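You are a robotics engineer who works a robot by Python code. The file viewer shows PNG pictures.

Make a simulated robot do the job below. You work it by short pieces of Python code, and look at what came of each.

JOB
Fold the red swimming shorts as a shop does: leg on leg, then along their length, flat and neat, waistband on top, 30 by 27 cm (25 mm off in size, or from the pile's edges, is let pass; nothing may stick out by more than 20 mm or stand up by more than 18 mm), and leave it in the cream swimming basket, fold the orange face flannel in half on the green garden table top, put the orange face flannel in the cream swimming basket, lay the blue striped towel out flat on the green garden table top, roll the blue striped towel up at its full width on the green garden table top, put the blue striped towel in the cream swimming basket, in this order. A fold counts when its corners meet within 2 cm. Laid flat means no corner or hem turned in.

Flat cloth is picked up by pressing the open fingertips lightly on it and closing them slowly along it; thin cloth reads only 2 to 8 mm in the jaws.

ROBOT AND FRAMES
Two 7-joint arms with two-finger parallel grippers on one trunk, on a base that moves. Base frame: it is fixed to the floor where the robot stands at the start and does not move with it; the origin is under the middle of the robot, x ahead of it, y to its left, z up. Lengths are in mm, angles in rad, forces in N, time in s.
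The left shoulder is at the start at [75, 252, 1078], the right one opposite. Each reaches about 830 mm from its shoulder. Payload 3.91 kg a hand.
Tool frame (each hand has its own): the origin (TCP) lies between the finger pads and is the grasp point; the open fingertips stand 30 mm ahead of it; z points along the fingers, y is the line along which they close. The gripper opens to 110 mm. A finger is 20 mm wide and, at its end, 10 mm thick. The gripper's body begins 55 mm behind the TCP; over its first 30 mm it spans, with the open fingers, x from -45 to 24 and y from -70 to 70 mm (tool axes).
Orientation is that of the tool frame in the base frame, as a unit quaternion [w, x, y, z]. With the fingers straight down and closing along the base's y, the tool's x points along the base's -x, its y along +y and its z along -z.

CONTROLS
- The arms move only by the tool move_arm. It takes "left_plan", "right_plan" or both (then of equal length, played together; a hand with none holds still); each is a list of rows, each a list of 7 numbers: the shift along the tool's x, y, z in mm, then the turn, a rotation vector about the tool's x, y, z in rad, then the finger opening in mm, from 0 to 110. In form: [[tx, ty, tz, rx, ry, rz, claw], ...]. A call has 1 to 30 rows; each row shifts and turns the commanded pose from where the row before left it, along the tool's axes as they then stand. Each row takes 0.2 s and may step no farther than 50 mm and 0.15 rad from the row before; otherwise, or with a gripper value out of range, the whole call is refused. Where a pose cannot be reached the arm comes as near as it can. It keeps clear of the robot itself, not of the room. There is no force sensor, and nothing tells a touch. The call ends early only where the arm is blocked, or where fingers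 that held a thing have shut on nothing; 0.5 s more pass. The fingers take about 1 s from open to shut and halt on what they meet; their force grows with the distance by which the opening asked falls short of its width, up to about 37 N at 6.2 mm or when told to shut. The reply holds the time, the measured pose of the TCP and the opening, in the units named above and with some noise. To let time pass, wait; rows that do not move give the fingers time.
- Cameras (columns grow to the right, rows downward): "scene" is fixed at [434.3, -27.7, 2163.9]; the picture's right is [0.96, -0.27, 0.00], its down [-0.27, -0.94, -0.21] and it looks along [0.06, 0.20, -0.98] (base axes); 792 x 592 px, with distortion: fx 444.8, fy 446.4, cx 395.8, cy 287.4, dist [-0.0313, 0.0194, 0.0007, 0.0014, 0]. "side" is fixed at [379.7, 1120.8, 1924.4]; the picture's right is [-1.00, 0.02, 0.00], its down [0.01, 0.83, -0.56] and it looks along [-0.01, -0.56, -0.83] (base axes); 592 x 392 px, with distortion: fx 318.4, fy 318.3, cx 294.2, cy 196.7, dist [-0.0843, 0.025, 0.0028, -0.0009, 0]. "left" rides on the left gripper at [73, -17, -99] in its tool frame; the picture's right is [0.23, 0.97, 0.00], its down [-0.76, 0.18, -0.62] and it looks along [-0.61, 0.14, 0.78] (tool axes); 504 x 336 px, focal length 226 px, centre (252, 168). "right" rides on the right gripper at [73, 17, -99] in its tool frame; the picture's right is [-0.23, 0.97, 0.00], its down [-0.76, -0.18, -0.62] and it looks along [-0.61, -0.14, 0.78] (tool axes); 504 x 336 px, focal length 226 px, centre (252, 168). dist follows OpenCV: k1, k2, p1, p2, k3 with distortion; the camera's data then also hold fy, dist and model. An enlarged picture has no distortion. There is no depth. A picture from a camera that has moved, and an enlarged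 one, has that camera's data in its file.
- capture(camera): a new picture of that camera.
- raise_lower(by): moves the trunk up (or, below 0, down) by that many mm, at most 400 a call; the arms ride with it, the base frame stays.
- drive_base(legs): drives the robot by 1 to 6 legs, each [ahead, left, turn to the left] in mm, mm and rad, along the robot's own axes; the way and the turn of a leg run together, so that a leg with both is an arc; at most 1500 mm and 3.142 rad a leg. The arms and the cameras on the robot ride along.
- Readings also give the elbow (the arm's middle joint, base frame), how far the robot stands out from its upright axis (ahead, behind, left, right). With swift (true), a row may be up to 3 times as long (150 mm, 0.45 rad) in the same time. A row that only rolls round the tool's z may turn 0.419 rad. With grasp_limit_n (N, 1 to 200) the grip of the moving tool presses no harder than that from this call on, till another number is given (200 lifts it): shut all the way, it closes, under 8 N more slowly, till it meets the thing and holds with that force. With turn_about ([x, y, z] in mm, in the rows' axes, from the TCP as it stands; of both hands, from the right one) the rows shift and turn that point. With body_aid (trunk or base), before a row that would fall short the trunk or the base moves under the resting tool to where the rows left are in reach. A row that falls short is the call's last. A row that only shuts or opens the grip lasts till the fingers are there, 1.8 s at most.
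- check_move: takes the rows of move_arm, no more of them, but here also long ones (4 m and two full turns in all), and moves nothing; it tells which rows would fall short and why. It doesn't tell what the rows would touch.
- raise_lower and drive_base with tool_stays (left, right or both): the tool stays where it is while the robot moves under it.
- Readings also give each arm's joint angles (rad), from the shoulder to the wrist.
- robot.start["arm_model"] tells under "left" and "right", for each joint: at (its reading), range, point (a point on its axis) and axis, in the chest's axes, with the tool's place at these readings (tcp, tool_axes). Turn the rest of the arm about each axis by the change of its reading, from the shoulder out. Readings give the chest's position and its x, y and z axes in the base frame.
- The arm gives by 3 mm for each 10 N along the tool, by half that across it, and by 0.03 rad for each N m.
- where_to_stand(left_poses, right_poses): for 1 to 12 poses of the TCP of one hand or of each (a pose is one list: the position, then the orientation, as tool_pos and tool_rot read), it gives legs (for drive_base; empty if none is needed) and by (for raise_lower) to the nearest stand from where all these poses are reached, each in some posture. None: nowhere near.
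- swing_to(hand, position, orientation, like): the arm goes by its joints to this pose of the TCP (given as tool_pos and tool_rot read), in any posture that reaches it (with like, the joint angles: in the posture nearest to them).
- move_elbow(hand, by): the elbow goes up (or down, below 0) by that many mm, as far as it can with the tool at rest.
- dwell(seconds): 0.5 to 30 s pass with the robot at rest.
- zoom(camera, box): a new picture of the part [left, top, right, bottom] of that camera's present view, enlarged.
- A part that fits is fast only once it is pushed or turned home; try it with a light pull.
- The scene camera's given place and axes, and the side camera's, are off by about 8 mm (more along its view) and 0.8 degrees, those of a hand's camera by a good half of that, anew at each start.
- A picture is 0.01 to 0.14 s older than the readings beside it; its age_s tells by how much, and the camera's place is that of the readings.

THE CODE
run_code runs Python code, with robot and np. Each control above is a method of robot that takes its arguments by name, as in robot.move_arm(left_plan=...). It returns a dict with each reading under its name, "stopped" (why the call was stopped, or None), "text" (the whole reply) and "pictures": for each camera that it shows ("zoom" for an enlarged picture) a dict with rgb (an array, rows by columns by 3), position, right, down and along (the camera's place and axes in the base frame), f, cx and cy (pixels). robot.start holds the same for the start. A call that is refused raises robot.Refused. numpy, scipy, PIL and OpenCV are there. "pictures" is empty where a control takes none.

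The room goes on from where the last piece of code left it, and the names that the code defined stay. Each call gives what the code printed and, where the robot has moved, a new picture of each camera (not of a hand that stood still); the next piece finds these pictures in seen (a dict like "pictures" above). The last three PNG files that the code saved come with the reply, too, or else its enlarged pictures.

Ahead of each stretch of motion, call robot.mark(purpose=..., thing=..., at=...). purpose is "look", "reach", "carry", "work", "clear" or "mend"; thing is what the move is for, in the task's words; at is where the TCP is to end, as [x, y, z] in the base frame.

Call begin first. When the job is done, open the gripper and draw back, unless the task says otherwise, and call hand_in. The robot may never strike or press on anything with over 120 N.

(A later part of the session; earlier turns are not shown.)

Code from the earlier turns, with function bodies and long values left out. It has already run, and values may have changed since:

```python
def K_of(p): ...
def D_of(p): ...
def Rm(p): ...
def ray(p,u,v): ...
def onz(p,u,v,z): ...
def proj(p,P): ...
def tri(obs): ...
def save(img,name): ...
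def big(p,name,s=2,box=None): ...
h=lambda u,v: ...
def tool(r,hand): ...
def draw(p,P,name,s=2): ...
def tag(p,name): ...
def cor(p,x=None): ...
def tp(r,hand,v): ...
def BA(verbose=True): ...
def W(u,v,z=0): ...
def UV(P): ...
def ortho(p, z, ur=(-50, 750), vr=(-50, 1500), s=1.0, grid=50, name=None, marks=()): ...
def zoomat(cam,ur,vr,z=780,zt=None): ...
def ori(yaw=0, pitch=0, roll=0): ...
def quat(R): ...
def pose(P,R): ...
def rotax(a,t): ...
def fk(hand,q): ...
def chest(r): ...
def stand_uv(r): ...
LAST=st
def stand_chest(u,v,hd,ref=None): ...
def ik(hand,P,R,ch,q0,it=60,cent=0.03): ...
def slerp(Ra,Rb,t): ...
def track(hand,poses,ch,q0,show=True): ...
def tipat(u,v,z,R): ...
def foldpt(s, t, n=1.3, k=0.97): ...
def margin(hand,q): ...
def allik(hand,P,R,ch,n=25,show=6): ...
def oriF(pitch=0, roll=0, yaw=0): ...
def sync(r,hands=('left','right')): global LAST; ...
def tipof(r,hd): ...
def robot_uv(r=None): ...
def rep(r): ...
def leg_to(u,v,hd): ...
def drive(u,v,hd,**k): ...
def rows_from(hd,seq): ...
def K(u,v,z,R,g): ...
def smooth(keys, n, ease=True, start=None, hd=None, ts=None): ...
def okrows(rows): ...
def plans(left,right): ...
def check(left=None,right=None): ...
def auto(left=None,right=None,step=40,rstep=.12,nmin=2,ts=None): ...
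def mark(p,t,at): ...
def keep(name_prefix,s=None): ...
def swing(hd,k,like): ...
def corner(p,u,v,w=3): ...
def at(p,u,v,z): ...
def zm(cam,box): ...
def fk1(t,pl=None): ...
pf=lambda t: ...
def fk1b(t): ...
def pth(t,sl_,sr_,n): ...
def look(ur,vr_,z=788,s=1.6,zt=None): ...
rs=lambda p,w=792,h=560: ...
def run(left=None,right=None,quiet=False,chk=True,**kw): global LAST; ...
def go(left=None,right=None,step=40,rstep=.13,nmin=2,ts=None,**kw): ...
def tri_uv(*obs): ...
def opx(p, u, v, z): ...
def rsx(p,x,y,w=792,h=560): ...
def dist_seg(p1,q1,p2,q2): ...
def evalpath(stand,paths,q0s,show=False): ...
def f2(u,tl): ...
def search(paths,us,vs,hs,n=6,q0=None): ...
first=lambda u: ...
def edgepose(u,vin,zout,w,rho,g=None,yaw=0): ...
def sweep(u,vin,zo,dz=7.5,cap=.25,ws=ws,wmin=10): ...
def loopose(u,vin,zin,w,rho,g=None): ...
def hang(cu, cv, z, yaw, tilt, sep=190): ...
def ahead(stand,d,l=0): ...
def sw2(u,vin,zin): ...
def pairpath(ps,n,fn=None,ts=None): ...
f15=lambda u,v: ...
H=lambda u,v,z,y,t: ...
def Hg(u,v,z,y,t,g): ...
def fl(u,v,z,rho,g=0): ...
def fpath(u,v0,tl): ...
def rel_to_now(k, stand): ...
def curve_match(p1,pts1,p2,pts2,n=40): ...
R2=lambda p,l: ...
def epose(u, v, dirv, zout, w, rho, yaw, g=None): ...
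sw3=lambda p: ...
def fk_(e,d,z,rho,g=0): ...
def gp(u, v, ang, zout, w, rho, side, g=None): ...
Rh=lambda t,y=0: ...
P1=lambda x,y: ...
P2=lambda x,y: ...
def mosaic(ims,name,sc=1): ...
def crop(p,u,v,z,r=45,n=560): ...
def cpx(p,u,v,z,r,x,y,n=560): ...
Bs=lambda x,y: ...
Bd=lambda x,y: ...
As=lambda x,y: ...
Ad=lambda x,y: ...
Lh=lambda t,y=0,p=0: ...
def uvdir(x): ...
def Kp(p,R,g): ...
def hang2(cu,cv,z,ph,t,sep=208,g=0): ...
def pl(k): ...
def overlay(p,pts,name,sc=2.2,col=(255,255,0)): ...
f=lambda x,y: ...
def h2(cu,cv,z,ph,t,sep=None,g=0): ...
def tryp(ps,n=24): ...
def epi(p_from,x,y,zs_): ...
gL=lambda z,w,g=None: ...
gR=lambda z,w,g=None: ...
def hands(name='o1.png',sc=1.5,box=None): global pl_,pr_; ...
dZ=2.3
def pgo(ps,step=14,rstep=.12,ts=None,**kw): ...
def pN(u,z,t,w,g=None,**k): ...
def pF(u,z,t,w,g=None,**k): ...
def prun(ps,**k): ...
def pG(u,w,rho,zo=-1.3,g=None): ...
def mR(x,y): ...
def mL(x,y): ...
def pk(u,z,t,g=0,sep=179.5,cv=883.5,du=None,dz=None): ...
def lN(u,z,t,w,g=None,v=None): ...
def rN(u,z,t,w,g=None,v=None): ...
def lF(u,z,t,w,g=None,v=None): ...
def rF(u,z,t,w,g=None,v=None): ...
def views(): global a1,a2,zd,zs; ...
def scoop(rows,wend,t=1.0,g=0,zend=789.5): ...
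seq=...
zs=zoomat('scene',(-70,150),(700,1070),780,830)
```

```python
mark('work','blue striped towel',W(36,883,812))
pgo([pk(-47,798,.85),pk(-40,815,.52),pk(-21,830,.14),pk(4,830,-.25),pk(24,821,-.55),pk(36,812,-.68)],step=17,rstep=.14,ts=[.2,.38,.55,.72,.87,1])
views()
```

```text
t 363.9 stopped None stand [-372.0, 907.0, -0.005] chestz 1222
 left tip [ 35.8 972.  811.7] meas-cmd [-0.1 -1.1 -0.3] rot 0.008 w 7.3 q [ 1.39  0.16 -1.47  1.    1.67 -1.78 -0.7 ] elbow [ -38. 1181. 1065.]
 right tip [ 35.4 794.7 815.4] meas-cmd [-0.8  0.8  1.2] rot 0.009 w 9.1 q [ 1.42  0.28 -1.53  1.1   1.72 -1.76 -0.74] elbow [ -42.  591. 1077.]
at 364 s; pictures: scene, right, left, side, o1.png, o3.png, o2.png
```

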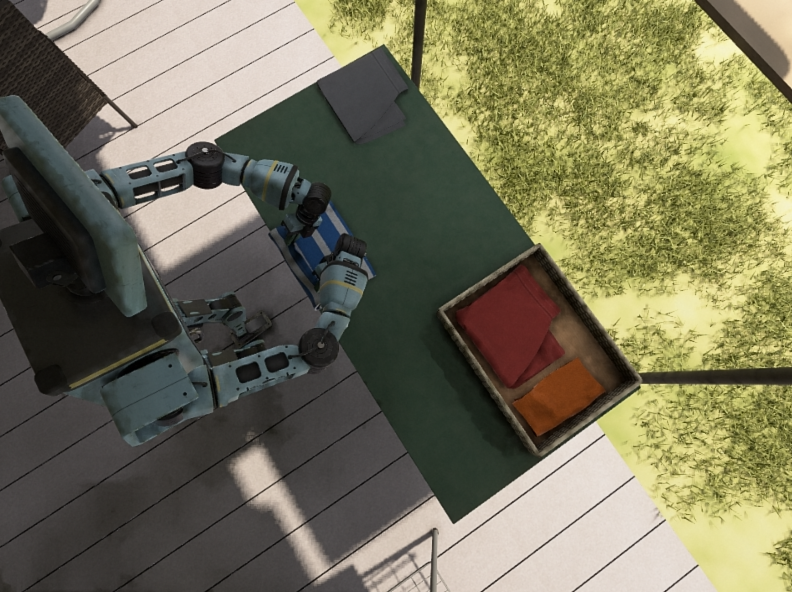

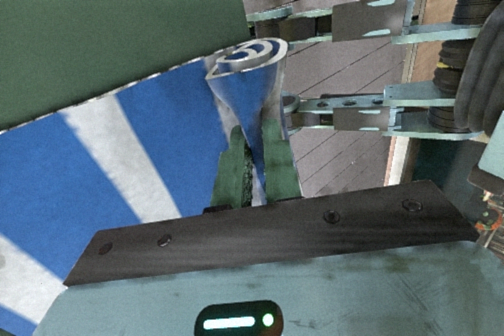

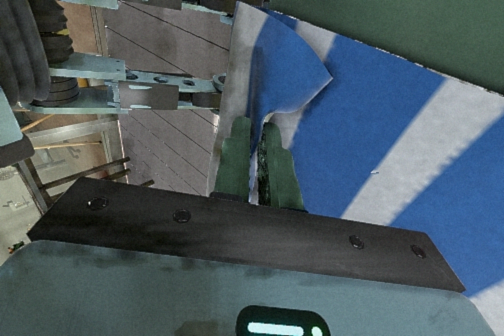

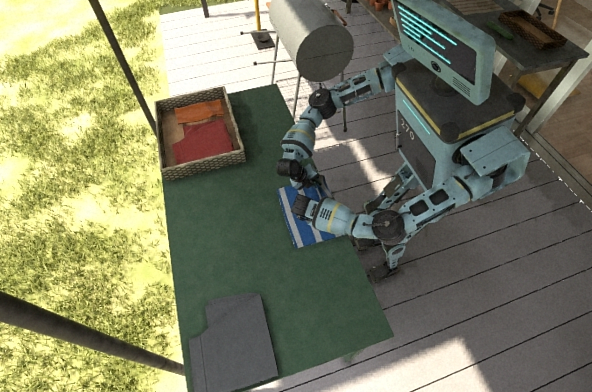

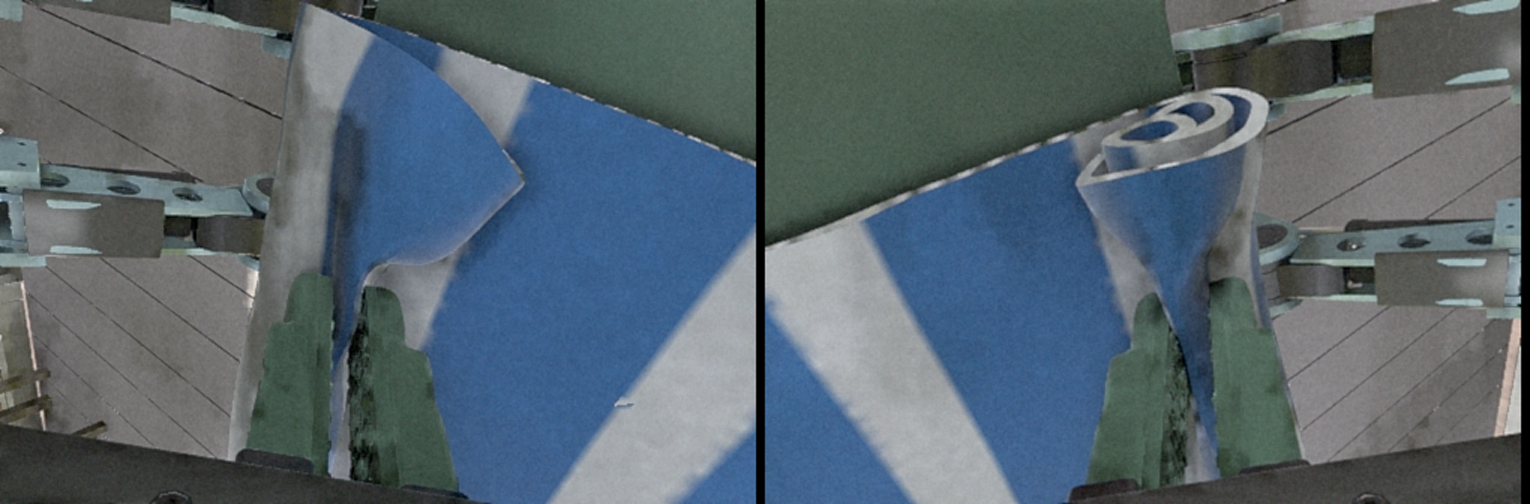

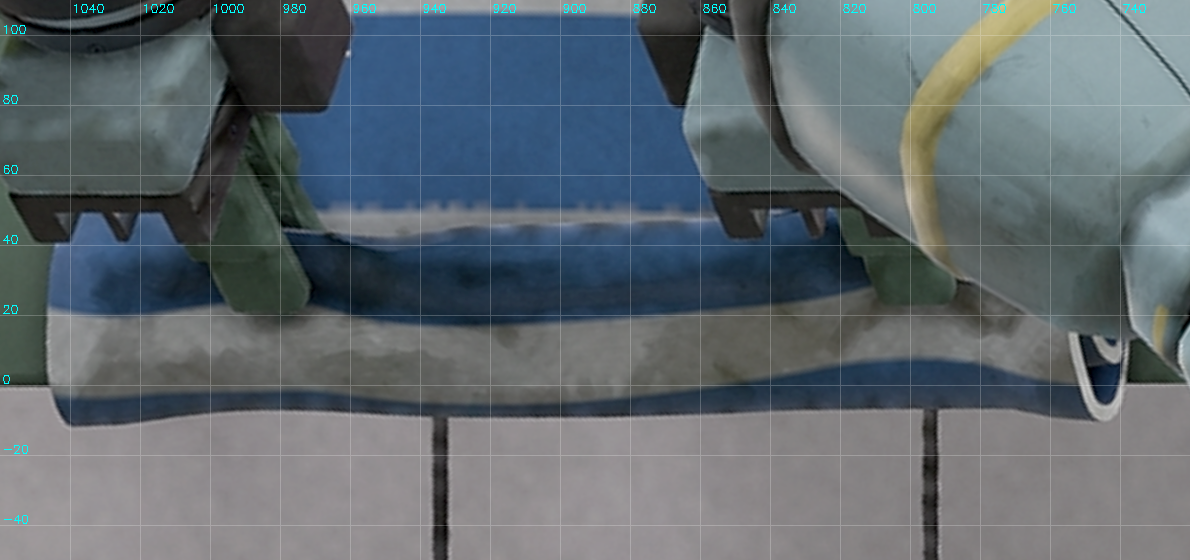

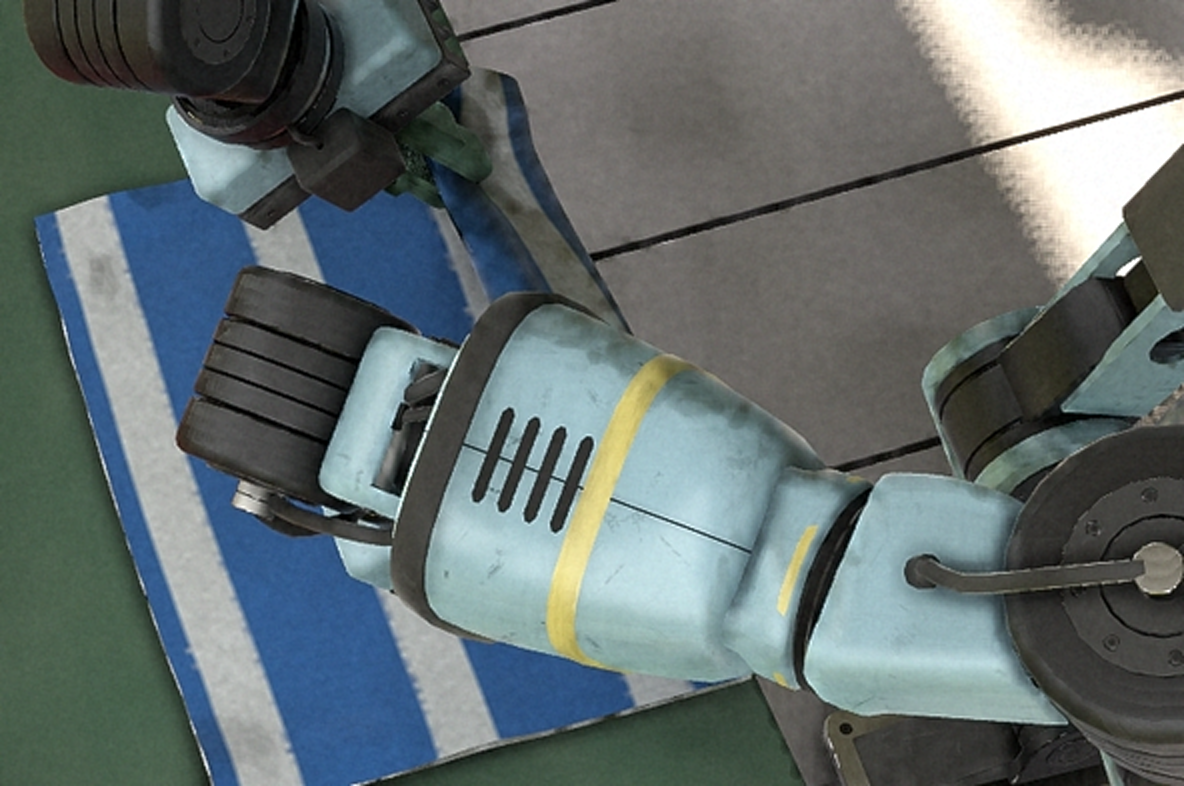

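```python
mark('work','blue striped towel',W(26,883,809))
prun([pk(31,811,-.68),pk(26,809,-.68)])
a1,a2=hands('o4.png')
mark('reach','blue striped towel',W(-18,883,803))
seq=[(23,813,-.62,16),(25,819,-.5,24),(27,825,-.37,31),(27,830,-.25,37),(24,833,-.12,41),(18,835,.01,44),(8,836,.14,47),(-4,836,.27,50),(-19,832,.4,53),(-33,823,.53,56),(-43,809,.65,58),(-45,793,.76,60),(-39,780,.85,62)]
prun([pN(*s_) for s_ in seq])
views()
```

```text
t 364.7 stopped None stand [-372.0, 907.0, -0.005] chestz 1222
 left tip [ 26.9 972.3 809.2] meas-cmd [ 0.9 -0.7  0.2] rot 0.008 w 7.3 q [ 1.37  0.19 -1.47  1.06  1.67 -1.77 -0.67] elbow [ -41. 1190. 1061.]
 right tip [ 26.1 795.3 812.7] meas-cmd [0.  1.4 1.5] rot 0.007 w 9.1 q [ 1.42  0.3  -1.55  1.15  1.74 -1.74 -0.71] elbow [ -43.  584. 1077.]
t 368.6 stopped None stand [-372.0, 907.0, -0.005] chestz 1223
 left tip [-18.7 973.2 803.3] meas-cmd [-0.2 -0.1 -0.1] rot 0.005 w 60.5 q [ 1.28  0.36 -2.05  2.14 -0.04 -1.77  0.45] elbow [ -74. 1250. 1029.]
 right tip [-17.9 793.2 805.6] meas-cmd [ 0.6 -0.5 -0.1] rot 0.004 w 63.3 q [ 1.28  0.52 -2.06  2.22 -0.12 -1.69  0.4 ] elbow [ -97.  510. 1038.]
at 369 s; pictures: scene, right, left, side, o1.png, o3.png, o2.png
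```

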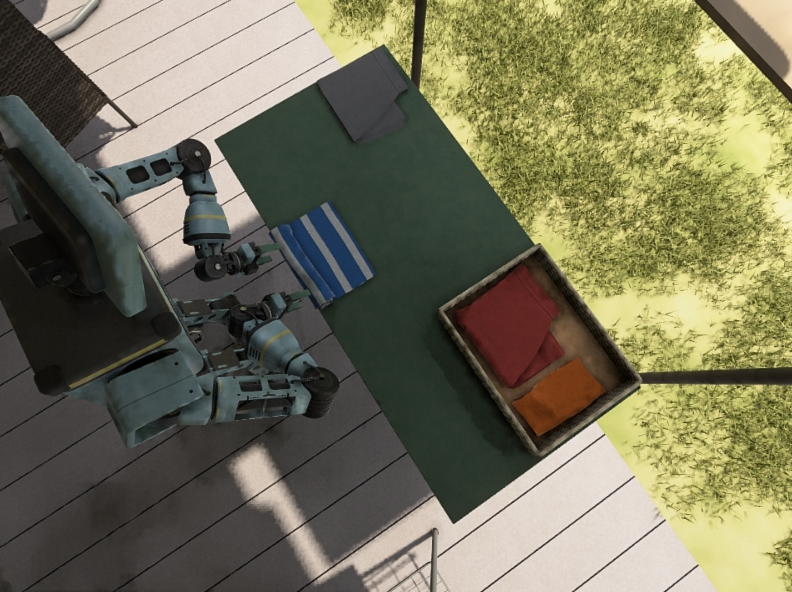

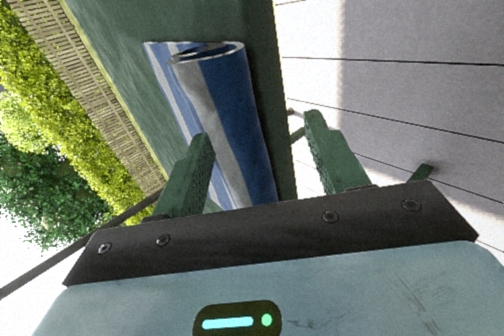

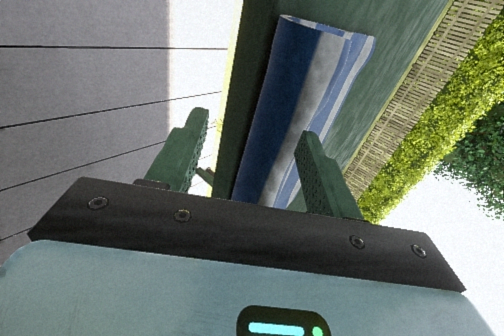

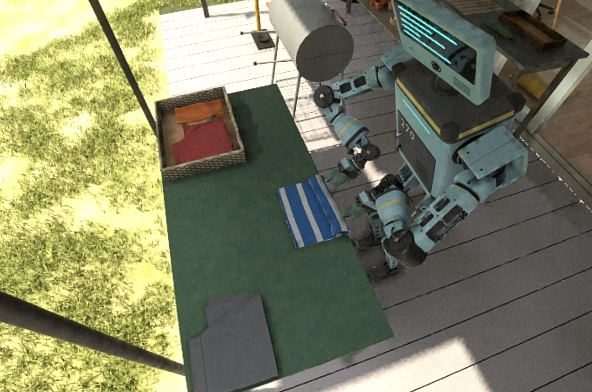

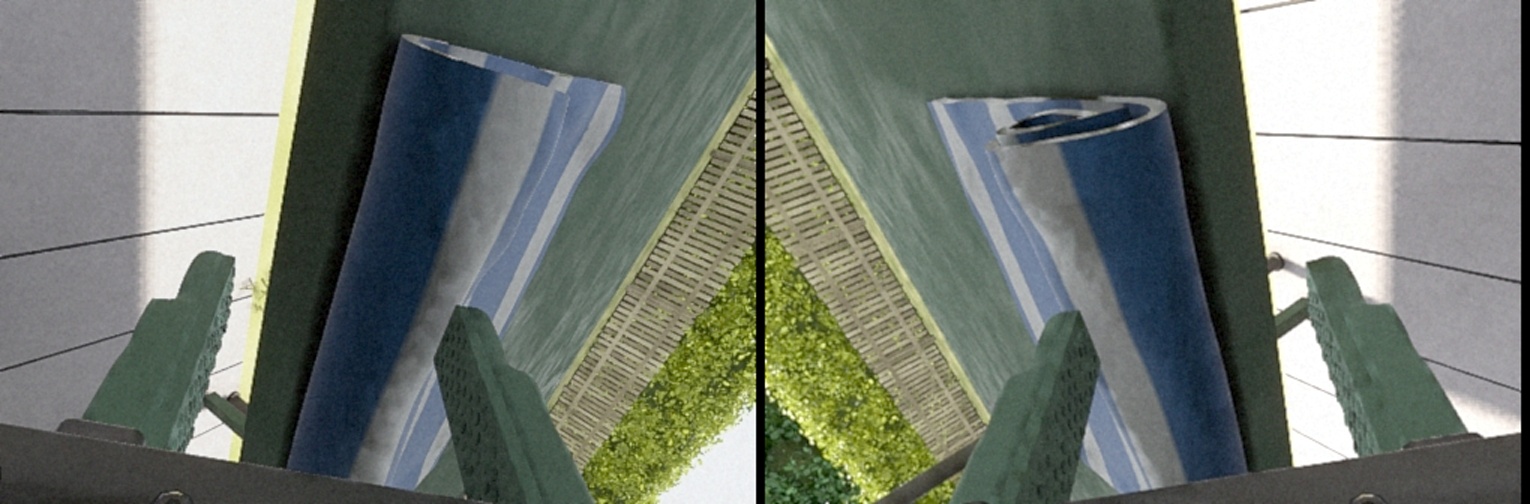

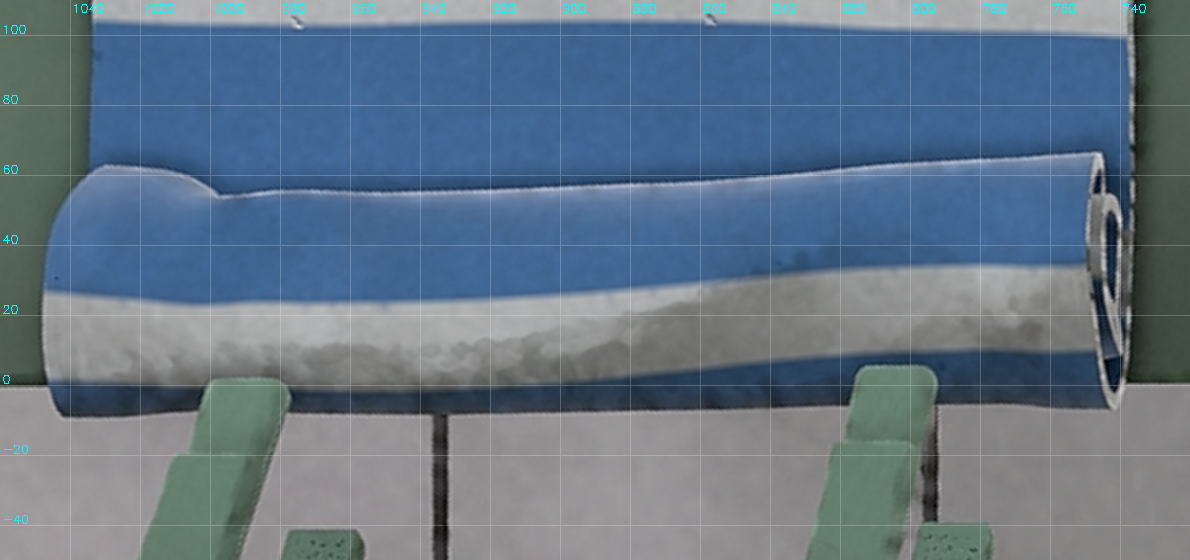

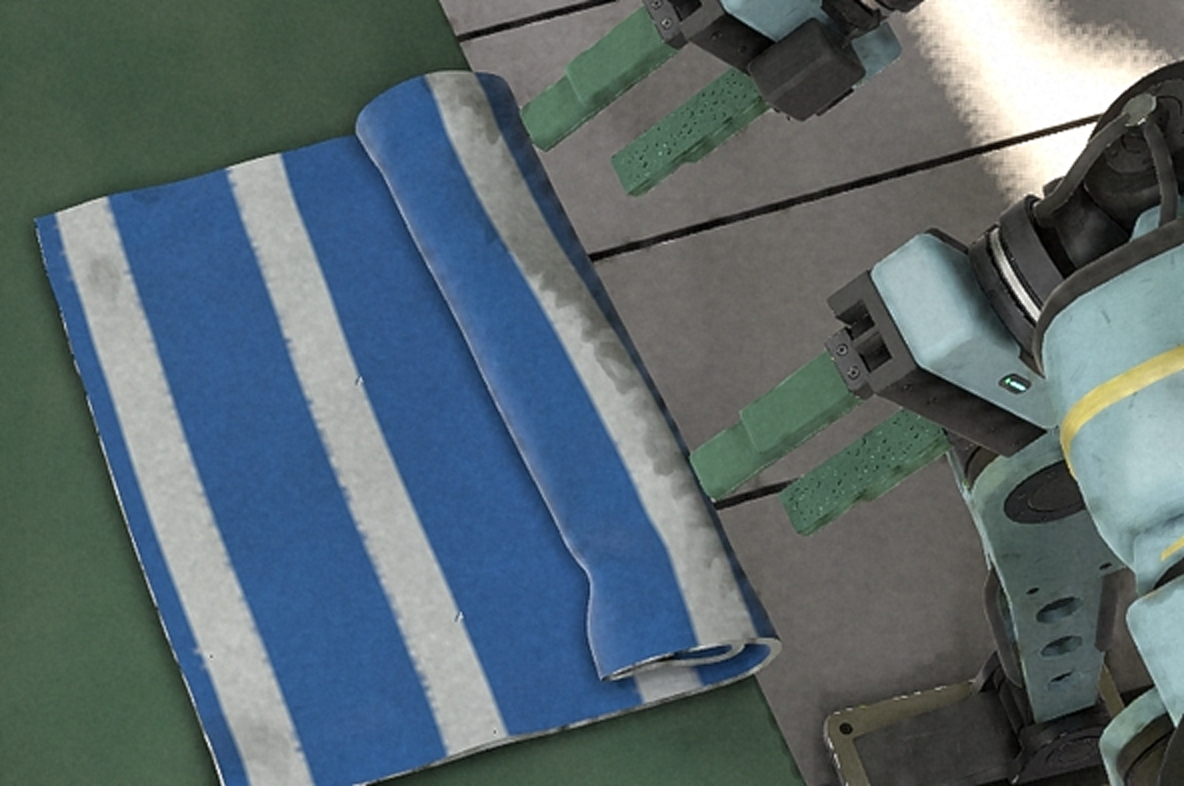

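```python
mark('reach','blue striped towel',W(1,883,793))
rl=[(-22,776,.85,64),(-7,773,.85,62),(-4,772,.83,53),(-4,772,.92,47),(-4,774,1.0,40),(-3,780,1.0,32),(-2.5,785,1.0,24),(-1.5,788.5,1.0,17)]
rr=[(-22,776,.83,65),(-7,773,.80,65),(-4,772,.77,56),(-4,772,.88,48),(-4,774,1.0,40),(-3,780,1.0,32),(-2.5,785,1.0,24),(-1.5,788.5,1.0,17)]
run([lN(*x) for x in rl]+[lN(-1,789.5,1.0,9,0)]*2,[rN(x[0]-.5,x[1]+dZ,x[2],x[3]) for x in rr]+[rN(-1.5,789.5+dZ,1.0,9,0)]*2)
views()
```

```text
t 371.0 stopped None stand [-372.0, 907.0, -0.005] chestz 1223
 left tip [  1.6 972.9 793.4] meas-cmd [ 0.1 -0.1  0. ] rot 0.007 w 12.2 q [ 1.26  0.33 -2.12  2.03 -0.2  -1.77  0.49] elbow [ -78. 1241. 1021.]
 right tip [  1.5 793.8 796.3] meas-cmd [ 0.5 -0.4  0.6] rot 0.007 w 8.0 q [ 1.24  0.5  -2.1   2.12 -0.3  -1.69  0.44] elbow [-100.  518. 1027.]
at 371 s; pictures: scene, right, left, side, o1.png, o3.png, o2.png
```

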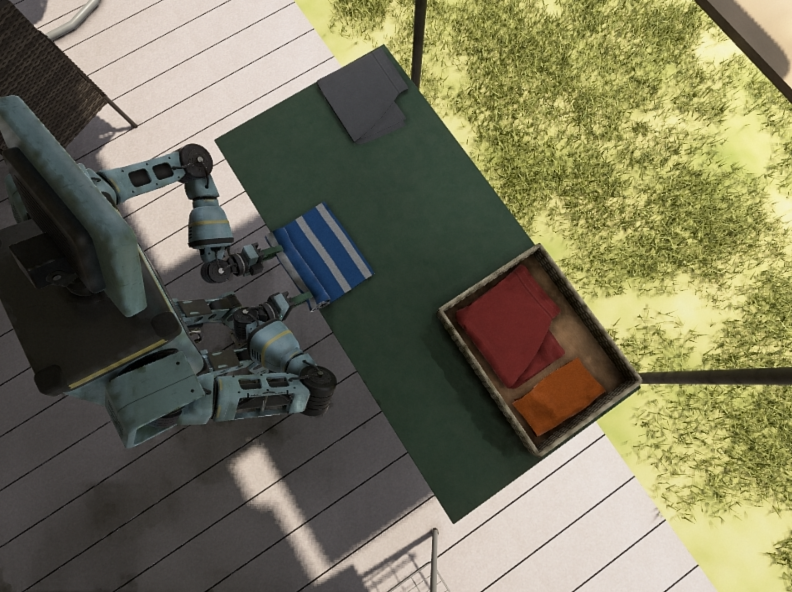

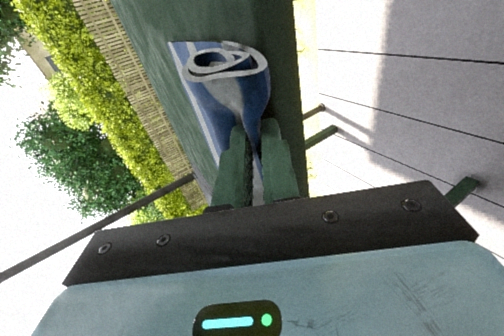

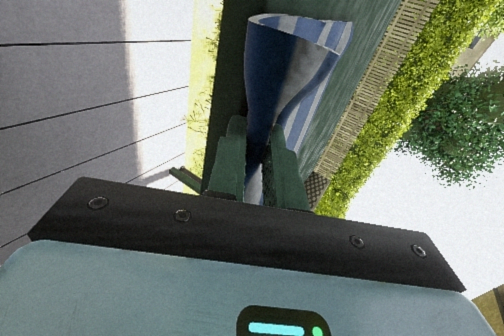

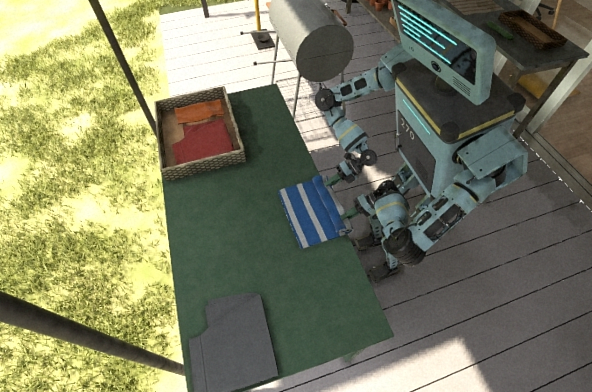

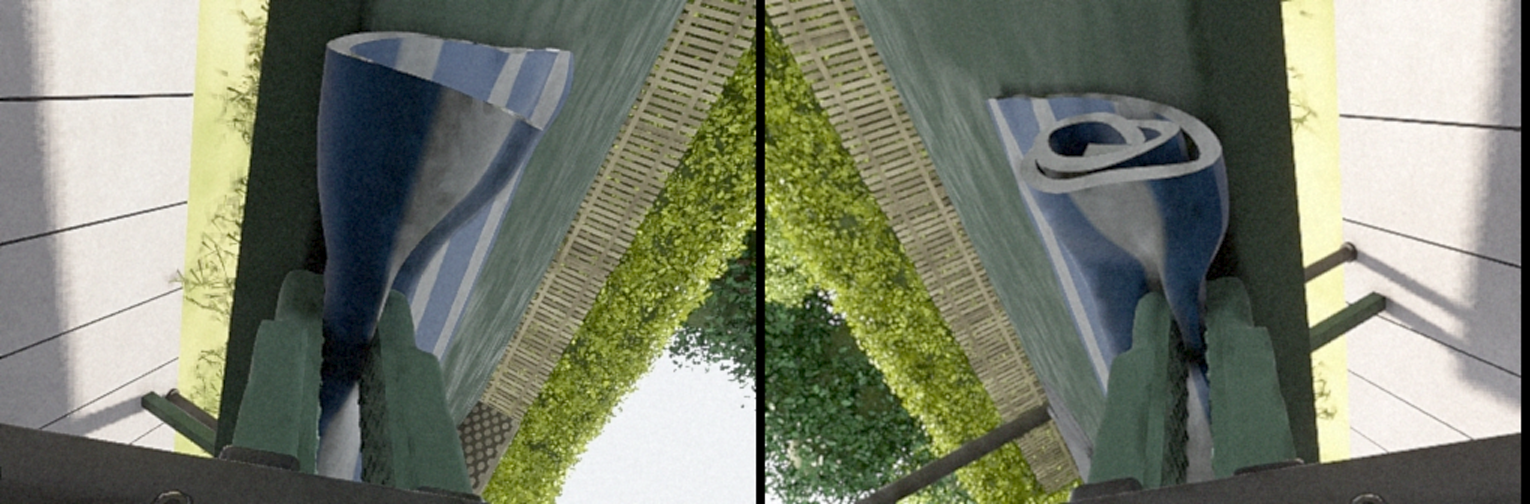

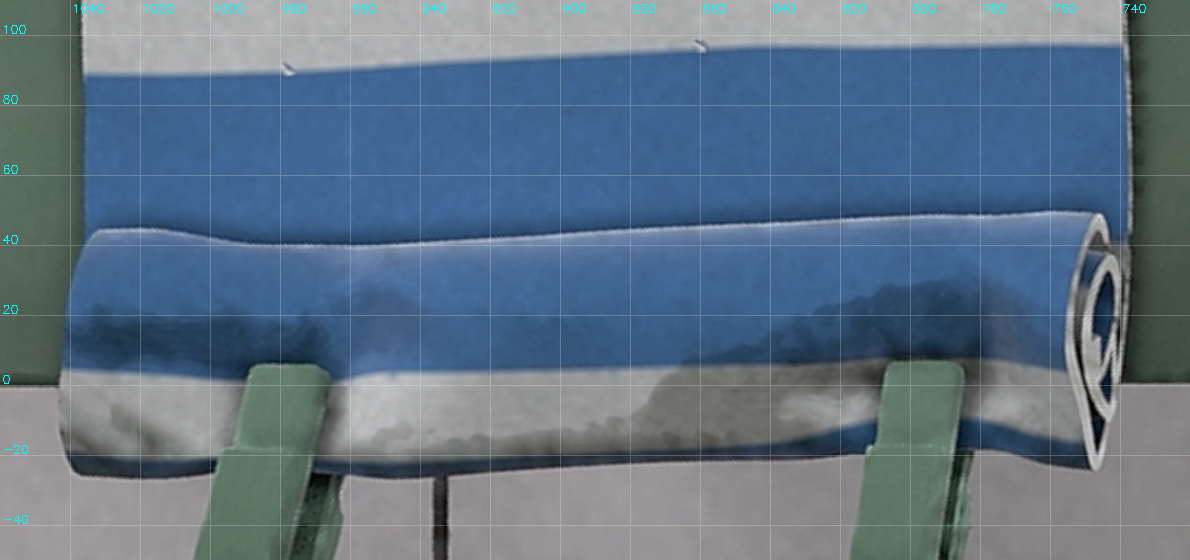

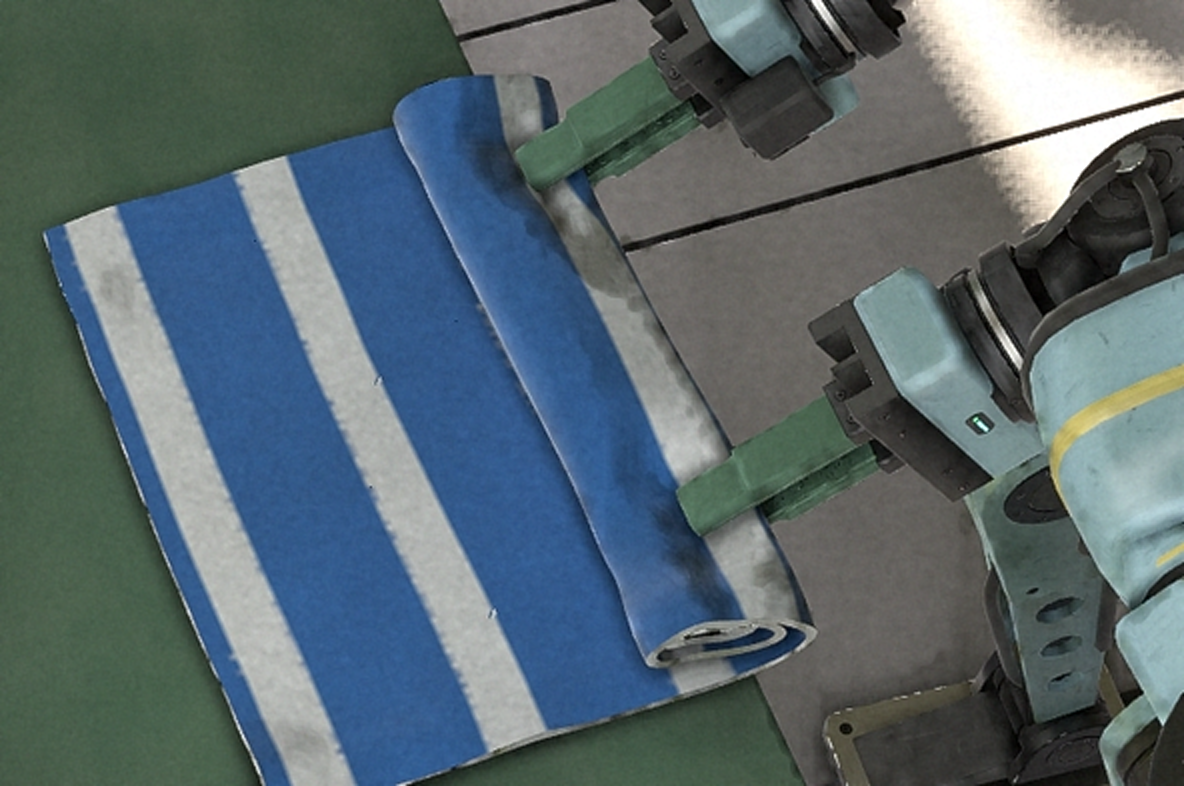

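```python
mark('work','blue striped towel',W(32,883,813))
ks=[(-48,799,.85,-7,1),(-41,816,.52,-6,3),(-22,830,.14,-4,4),(2,830,-.25,-1,4),(19,822,-.55,3,3),(29,813,-.68,5,1)]
pgo([pk(u_,z_,t_,du=du_,dz=dZ+dz_) for u_,z_,t_,du_,dz_ in ks],step=17,rstep=.14,ts=[.2,.38,.55,.72,.87,1])
views()
```

```text
t 375.8 stopped None stand [-372.0, 907.0, -0.005] chestz 1223
 left tip [ 29.2 972.5 812.1] meas-cmd [ 0.2 -0.7 -0.9] rot 0.003 w 11.5 q [ 1.38  0.18 -1.47  1.04  1.67 -1.78 -0.68] elbow [ -39. 1187. 1064.]
 right tip [ 34.3 794.  817. ] meas-cmd [0.1 0.1 0.9] rot 0.009 w 7.0 q [ 1.42  0.29 -1.53  1.12  1.73 -1.76 -0.73] elbow [ -42.  589. 1078.]
at 376 s; pictures: scene, right, left, side, o1.png, o3.png, o2.png
```

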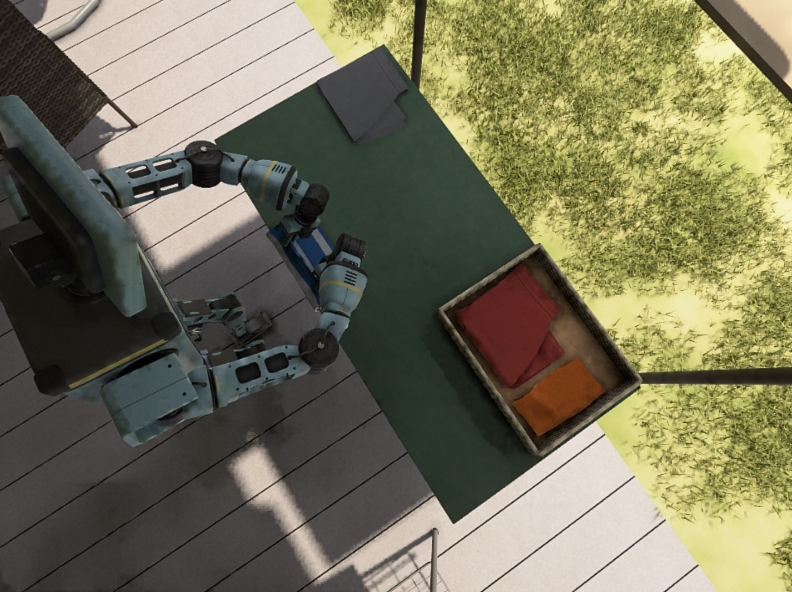

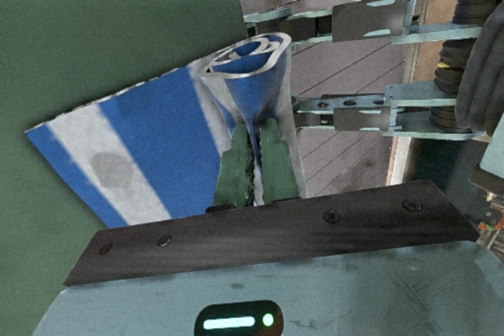

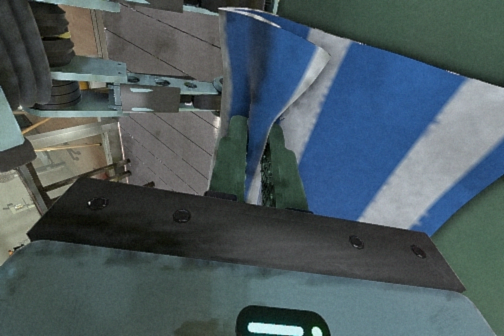

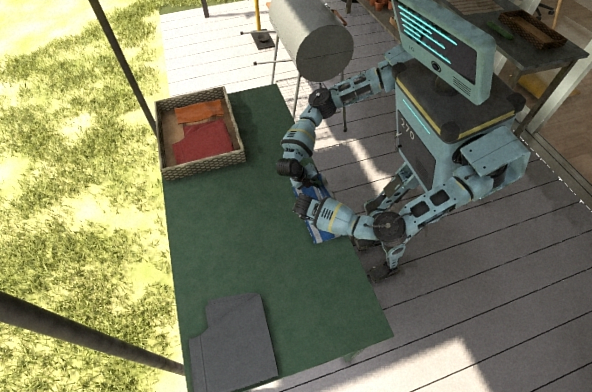

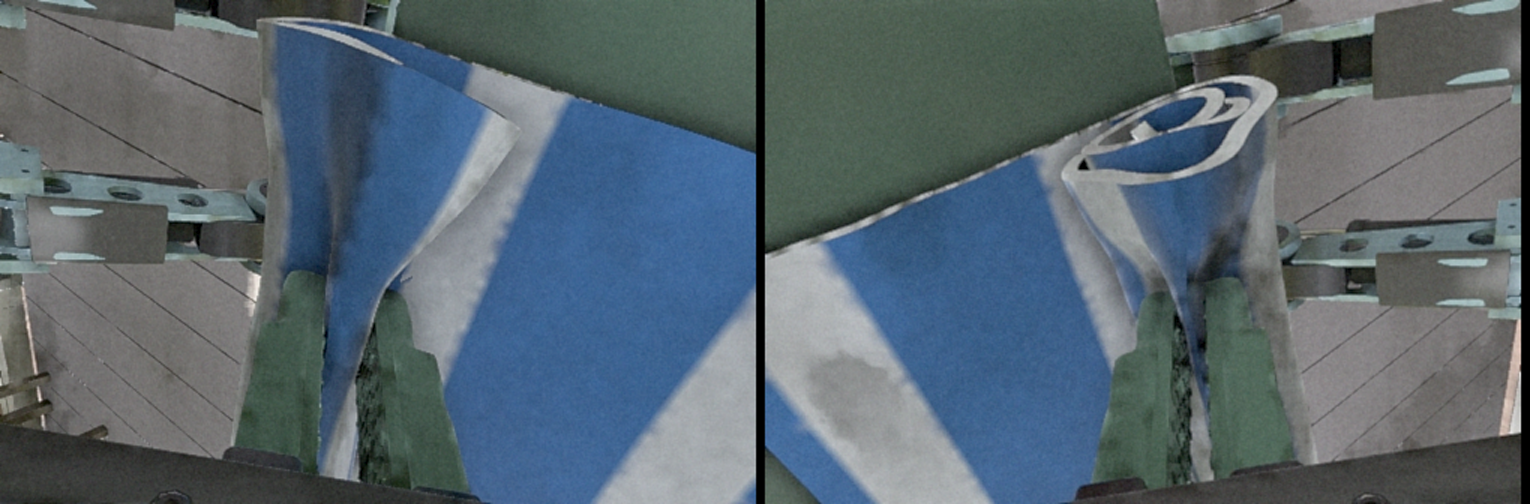

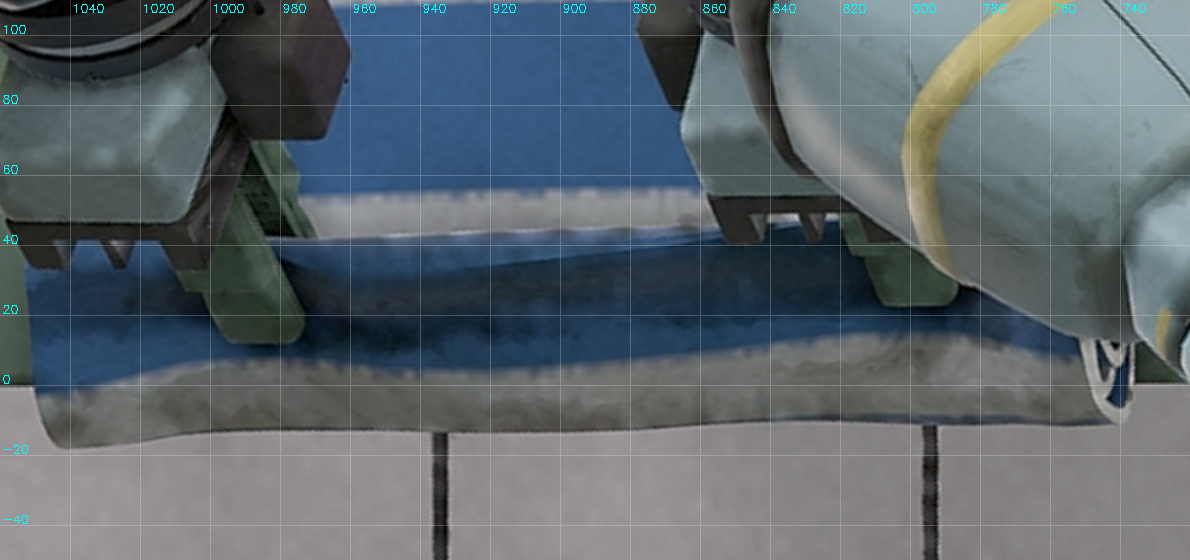

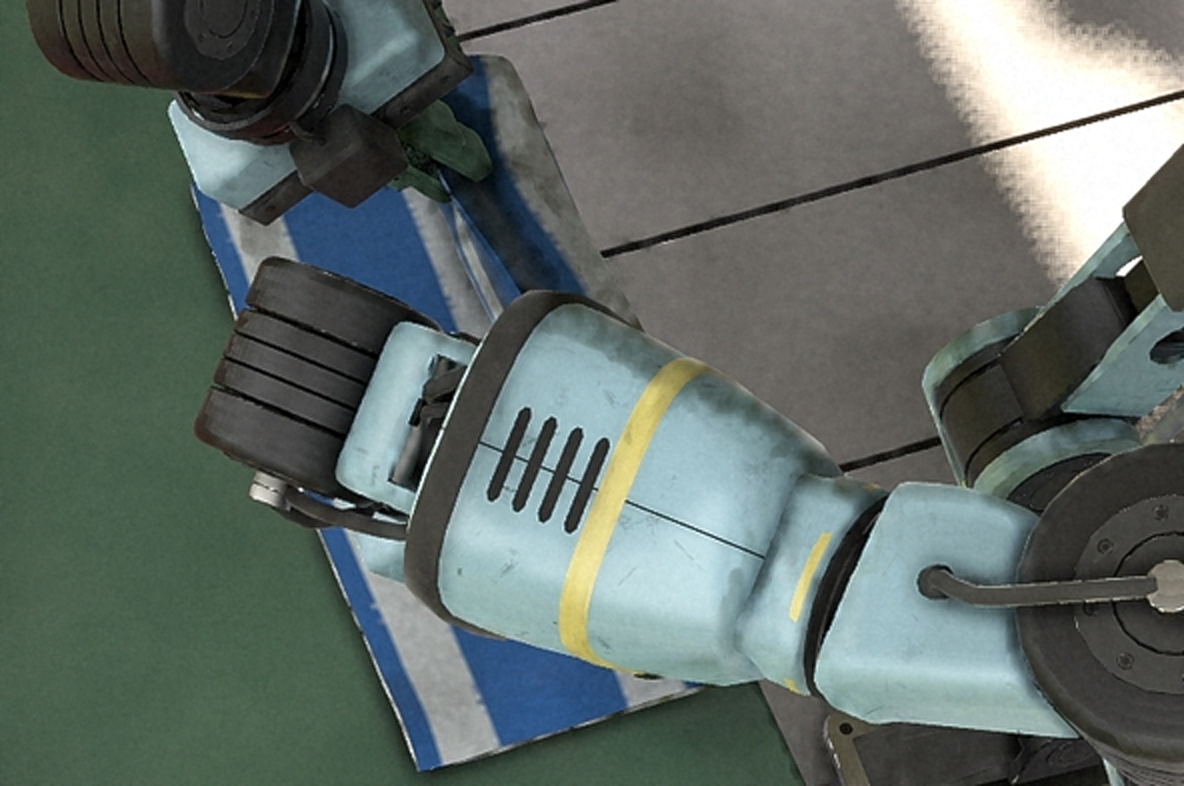

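```python
mark('reach','blue striped towel',W(-18,883,805))
seq=[(22,817,-.64,19),(24,823,-.52,26),(26,830,-.39,32),(26,835,-.26,38),(23,839,-.12,43),(17,841,.01,47),(7,842,.14,51),(-6,841,.27,55),(-22,836,.4,58),(-37,826,.53,61),(-47,811,.65,63),(-48,795,.76,65),(-42,781,.85,67)]
dus=[4,4,3,2,1,0,0,0,0,0,0,0,0]
prun([pN(*s_,du=d_) for s_,d_ in zip(seq,dus)])
views()
```

```text
t 378.9 stopped None stand [-372.0, 907.0, -0.005] chestz 1223
 left tip [-20.3 973.2 805.8] meas-cmd [-0.5 -0.1 -0.5] rot 0.005 w 65.5 q [ 1.29  0.35 -2.06  2.15 -0.03 -1.78  0.46] elbow [ -73. 1248. 1031.]
 right tip [-19.5 793.5 809.3] meas-cmd [ 0.3 -0.1  0.7] rot 0.006 w 67.9 q [ 1.29  0.52 -2.06  2.24 -0.12 -1.71  0.4 ] elbow [ -94.  511. 1039.]
at 379 s; pictures: scene, right, left, side, o1.png, o3.png, o2.png
```

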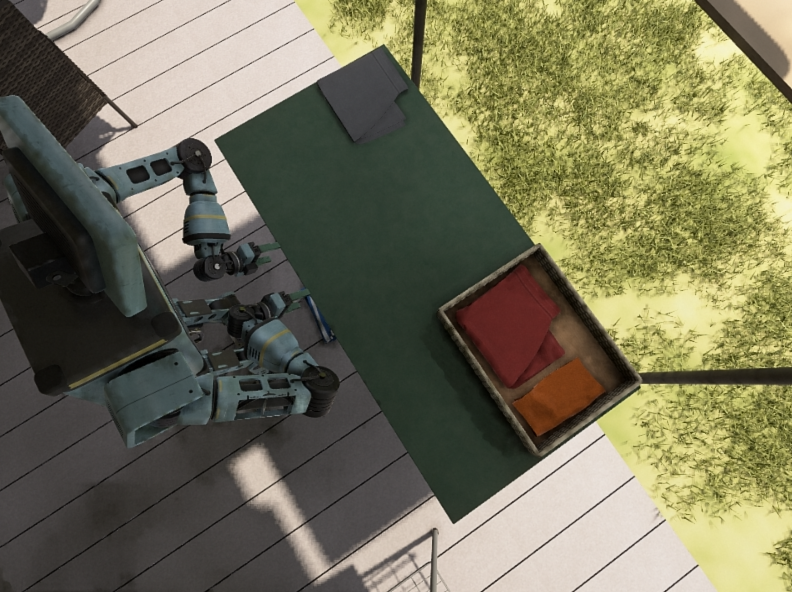

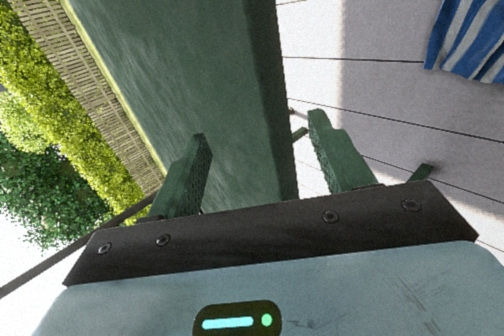

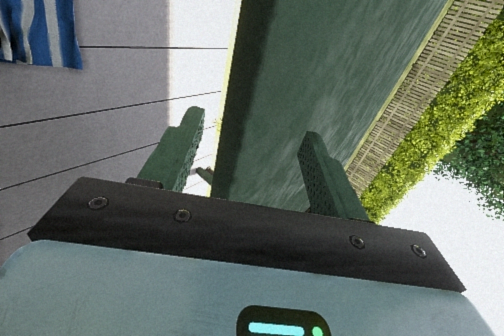

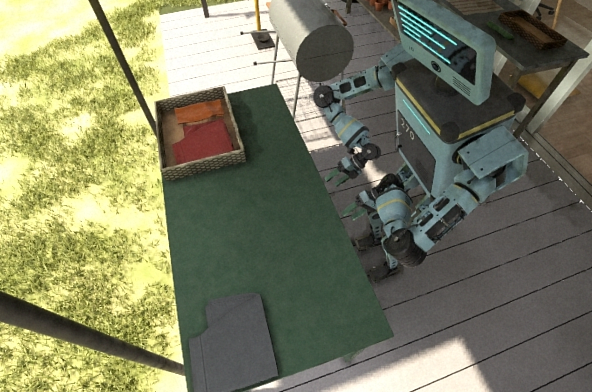

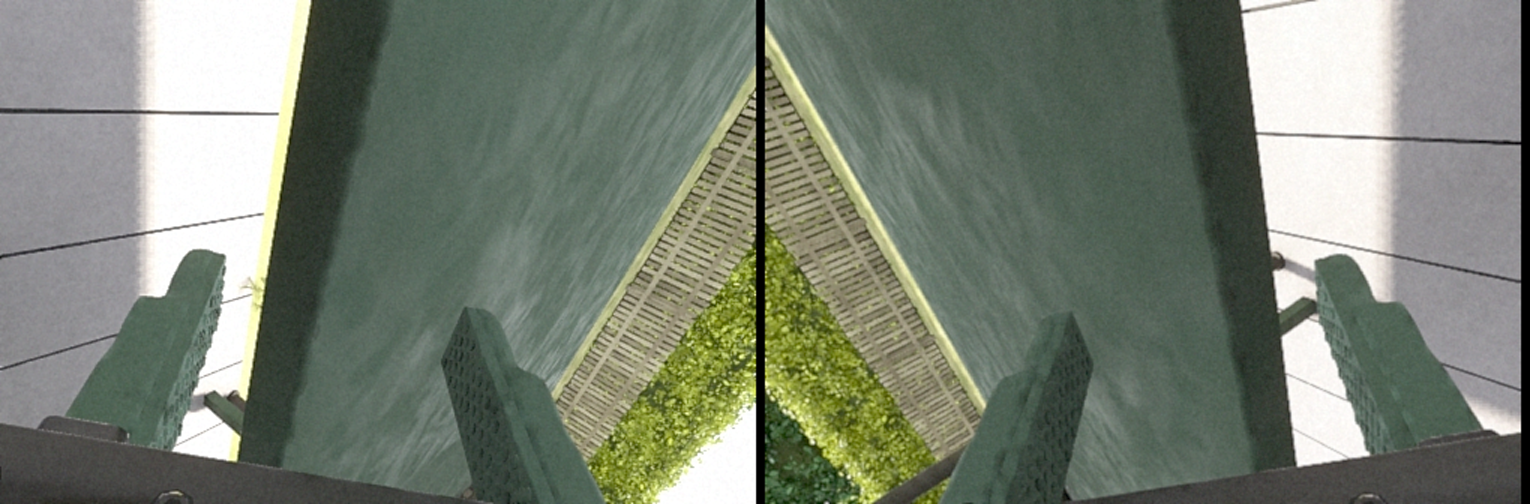

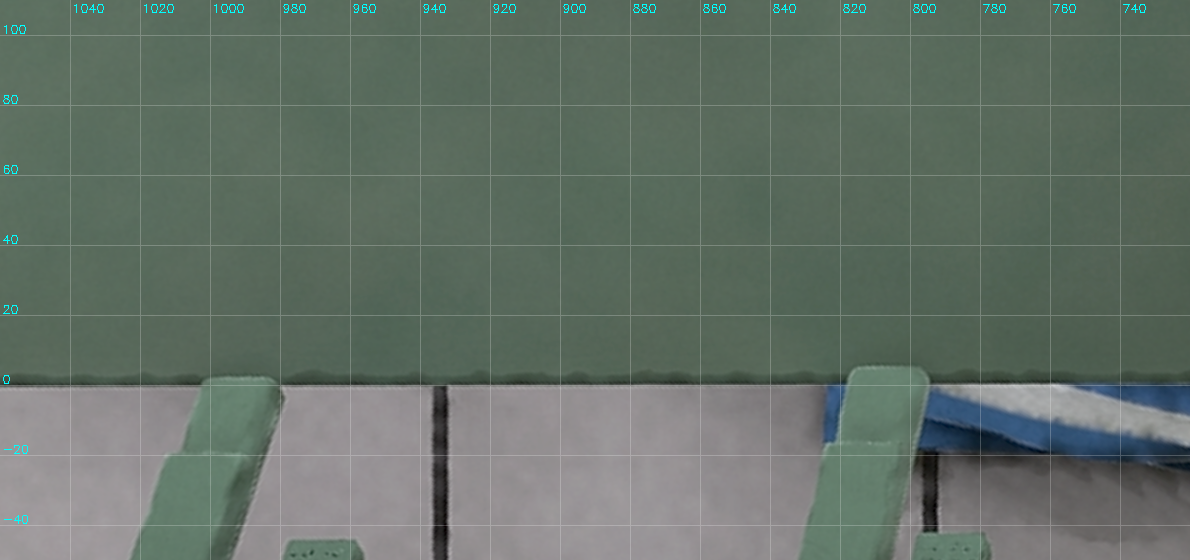

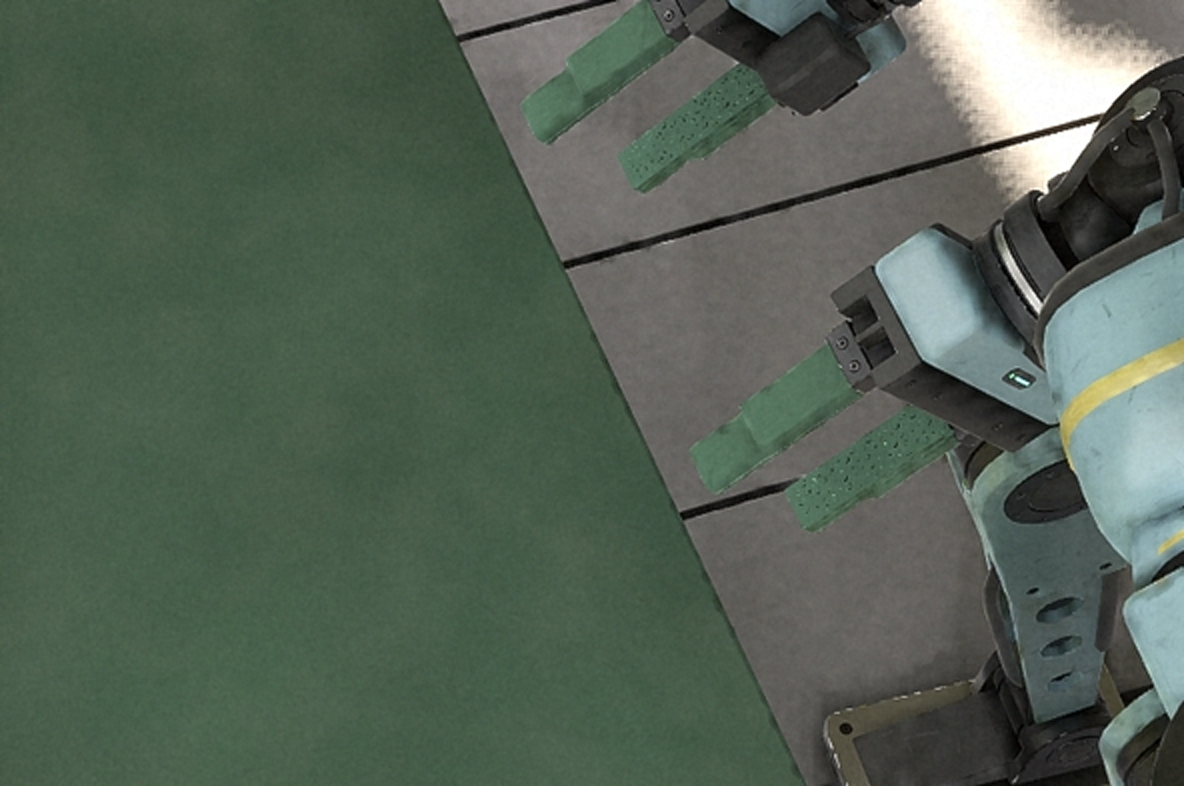

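```python
print(LAST['text'])
pl_=tag(robot.capture(camera='left')['pictures']['left'],'left');pr_=tag(robot.capture(camera='right')['pictures']['right'],'right')
b1=tag(robot.zoom(camera='left',box=[0,0,150,110])['pictures']['zoom'],'left');b2=tag(robot.zoom(camera='right',box=[354,0,504,110])['pictures']['zoom'],'right')
mosaic([b1['rgb'],b2['rgb']],'o1.png',1.5)
zs=tag(robot.zoom(camera='scene',box=[240,250,380,370])['pictures']['zoom'],'scene');big(zs,'o2.png',1.5)
```

```text
t: 378.9
left_tool_pos: [151.2, 459.0, 825.5]
left_tool_rot: [0.244, 0.536, 0.736, 0.334]
left_gripper_width: 65.5
left_joint angles: [1.293, 0.354, -2.059, 2.15, -0.031, -1.777, 0.457]
left_elbow: [39.9, 712.0, 1030.8]
right_tool_pos: [206.3, 288.1, 829.0]
right_tool_rot: [-0.333, 0.735, -0.536, 0.246]
right_gripper_width: 67.9
right_joint angles: [1.286, 0.52, -2.061, 2.238, -0.115, -1.709, 0.4]
right_elbow: [242.0, 3.0, 1039.0]
left joints allow a turn about the tool's z of: [4.014, -3.665]
right joints allow a turn about the tool's z of: [3.665, -4.014]
trunk travel left (down, up): [-471.0, 43.0]
robot x, y, heading: [-142.6, 296.2, 0.302]
stands out: [380.0, 280.0, 410.0, 470.0]
chest position: [-127.1, 301.7, 1222.6]
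chest axes: [[0.9138, 0.2834, -0.291], [-0.2963, 0.9551, -0.0001], [0.278, 0.0863, 0.9567]]
at 379 s; pictures: o1.png, o2.png
```

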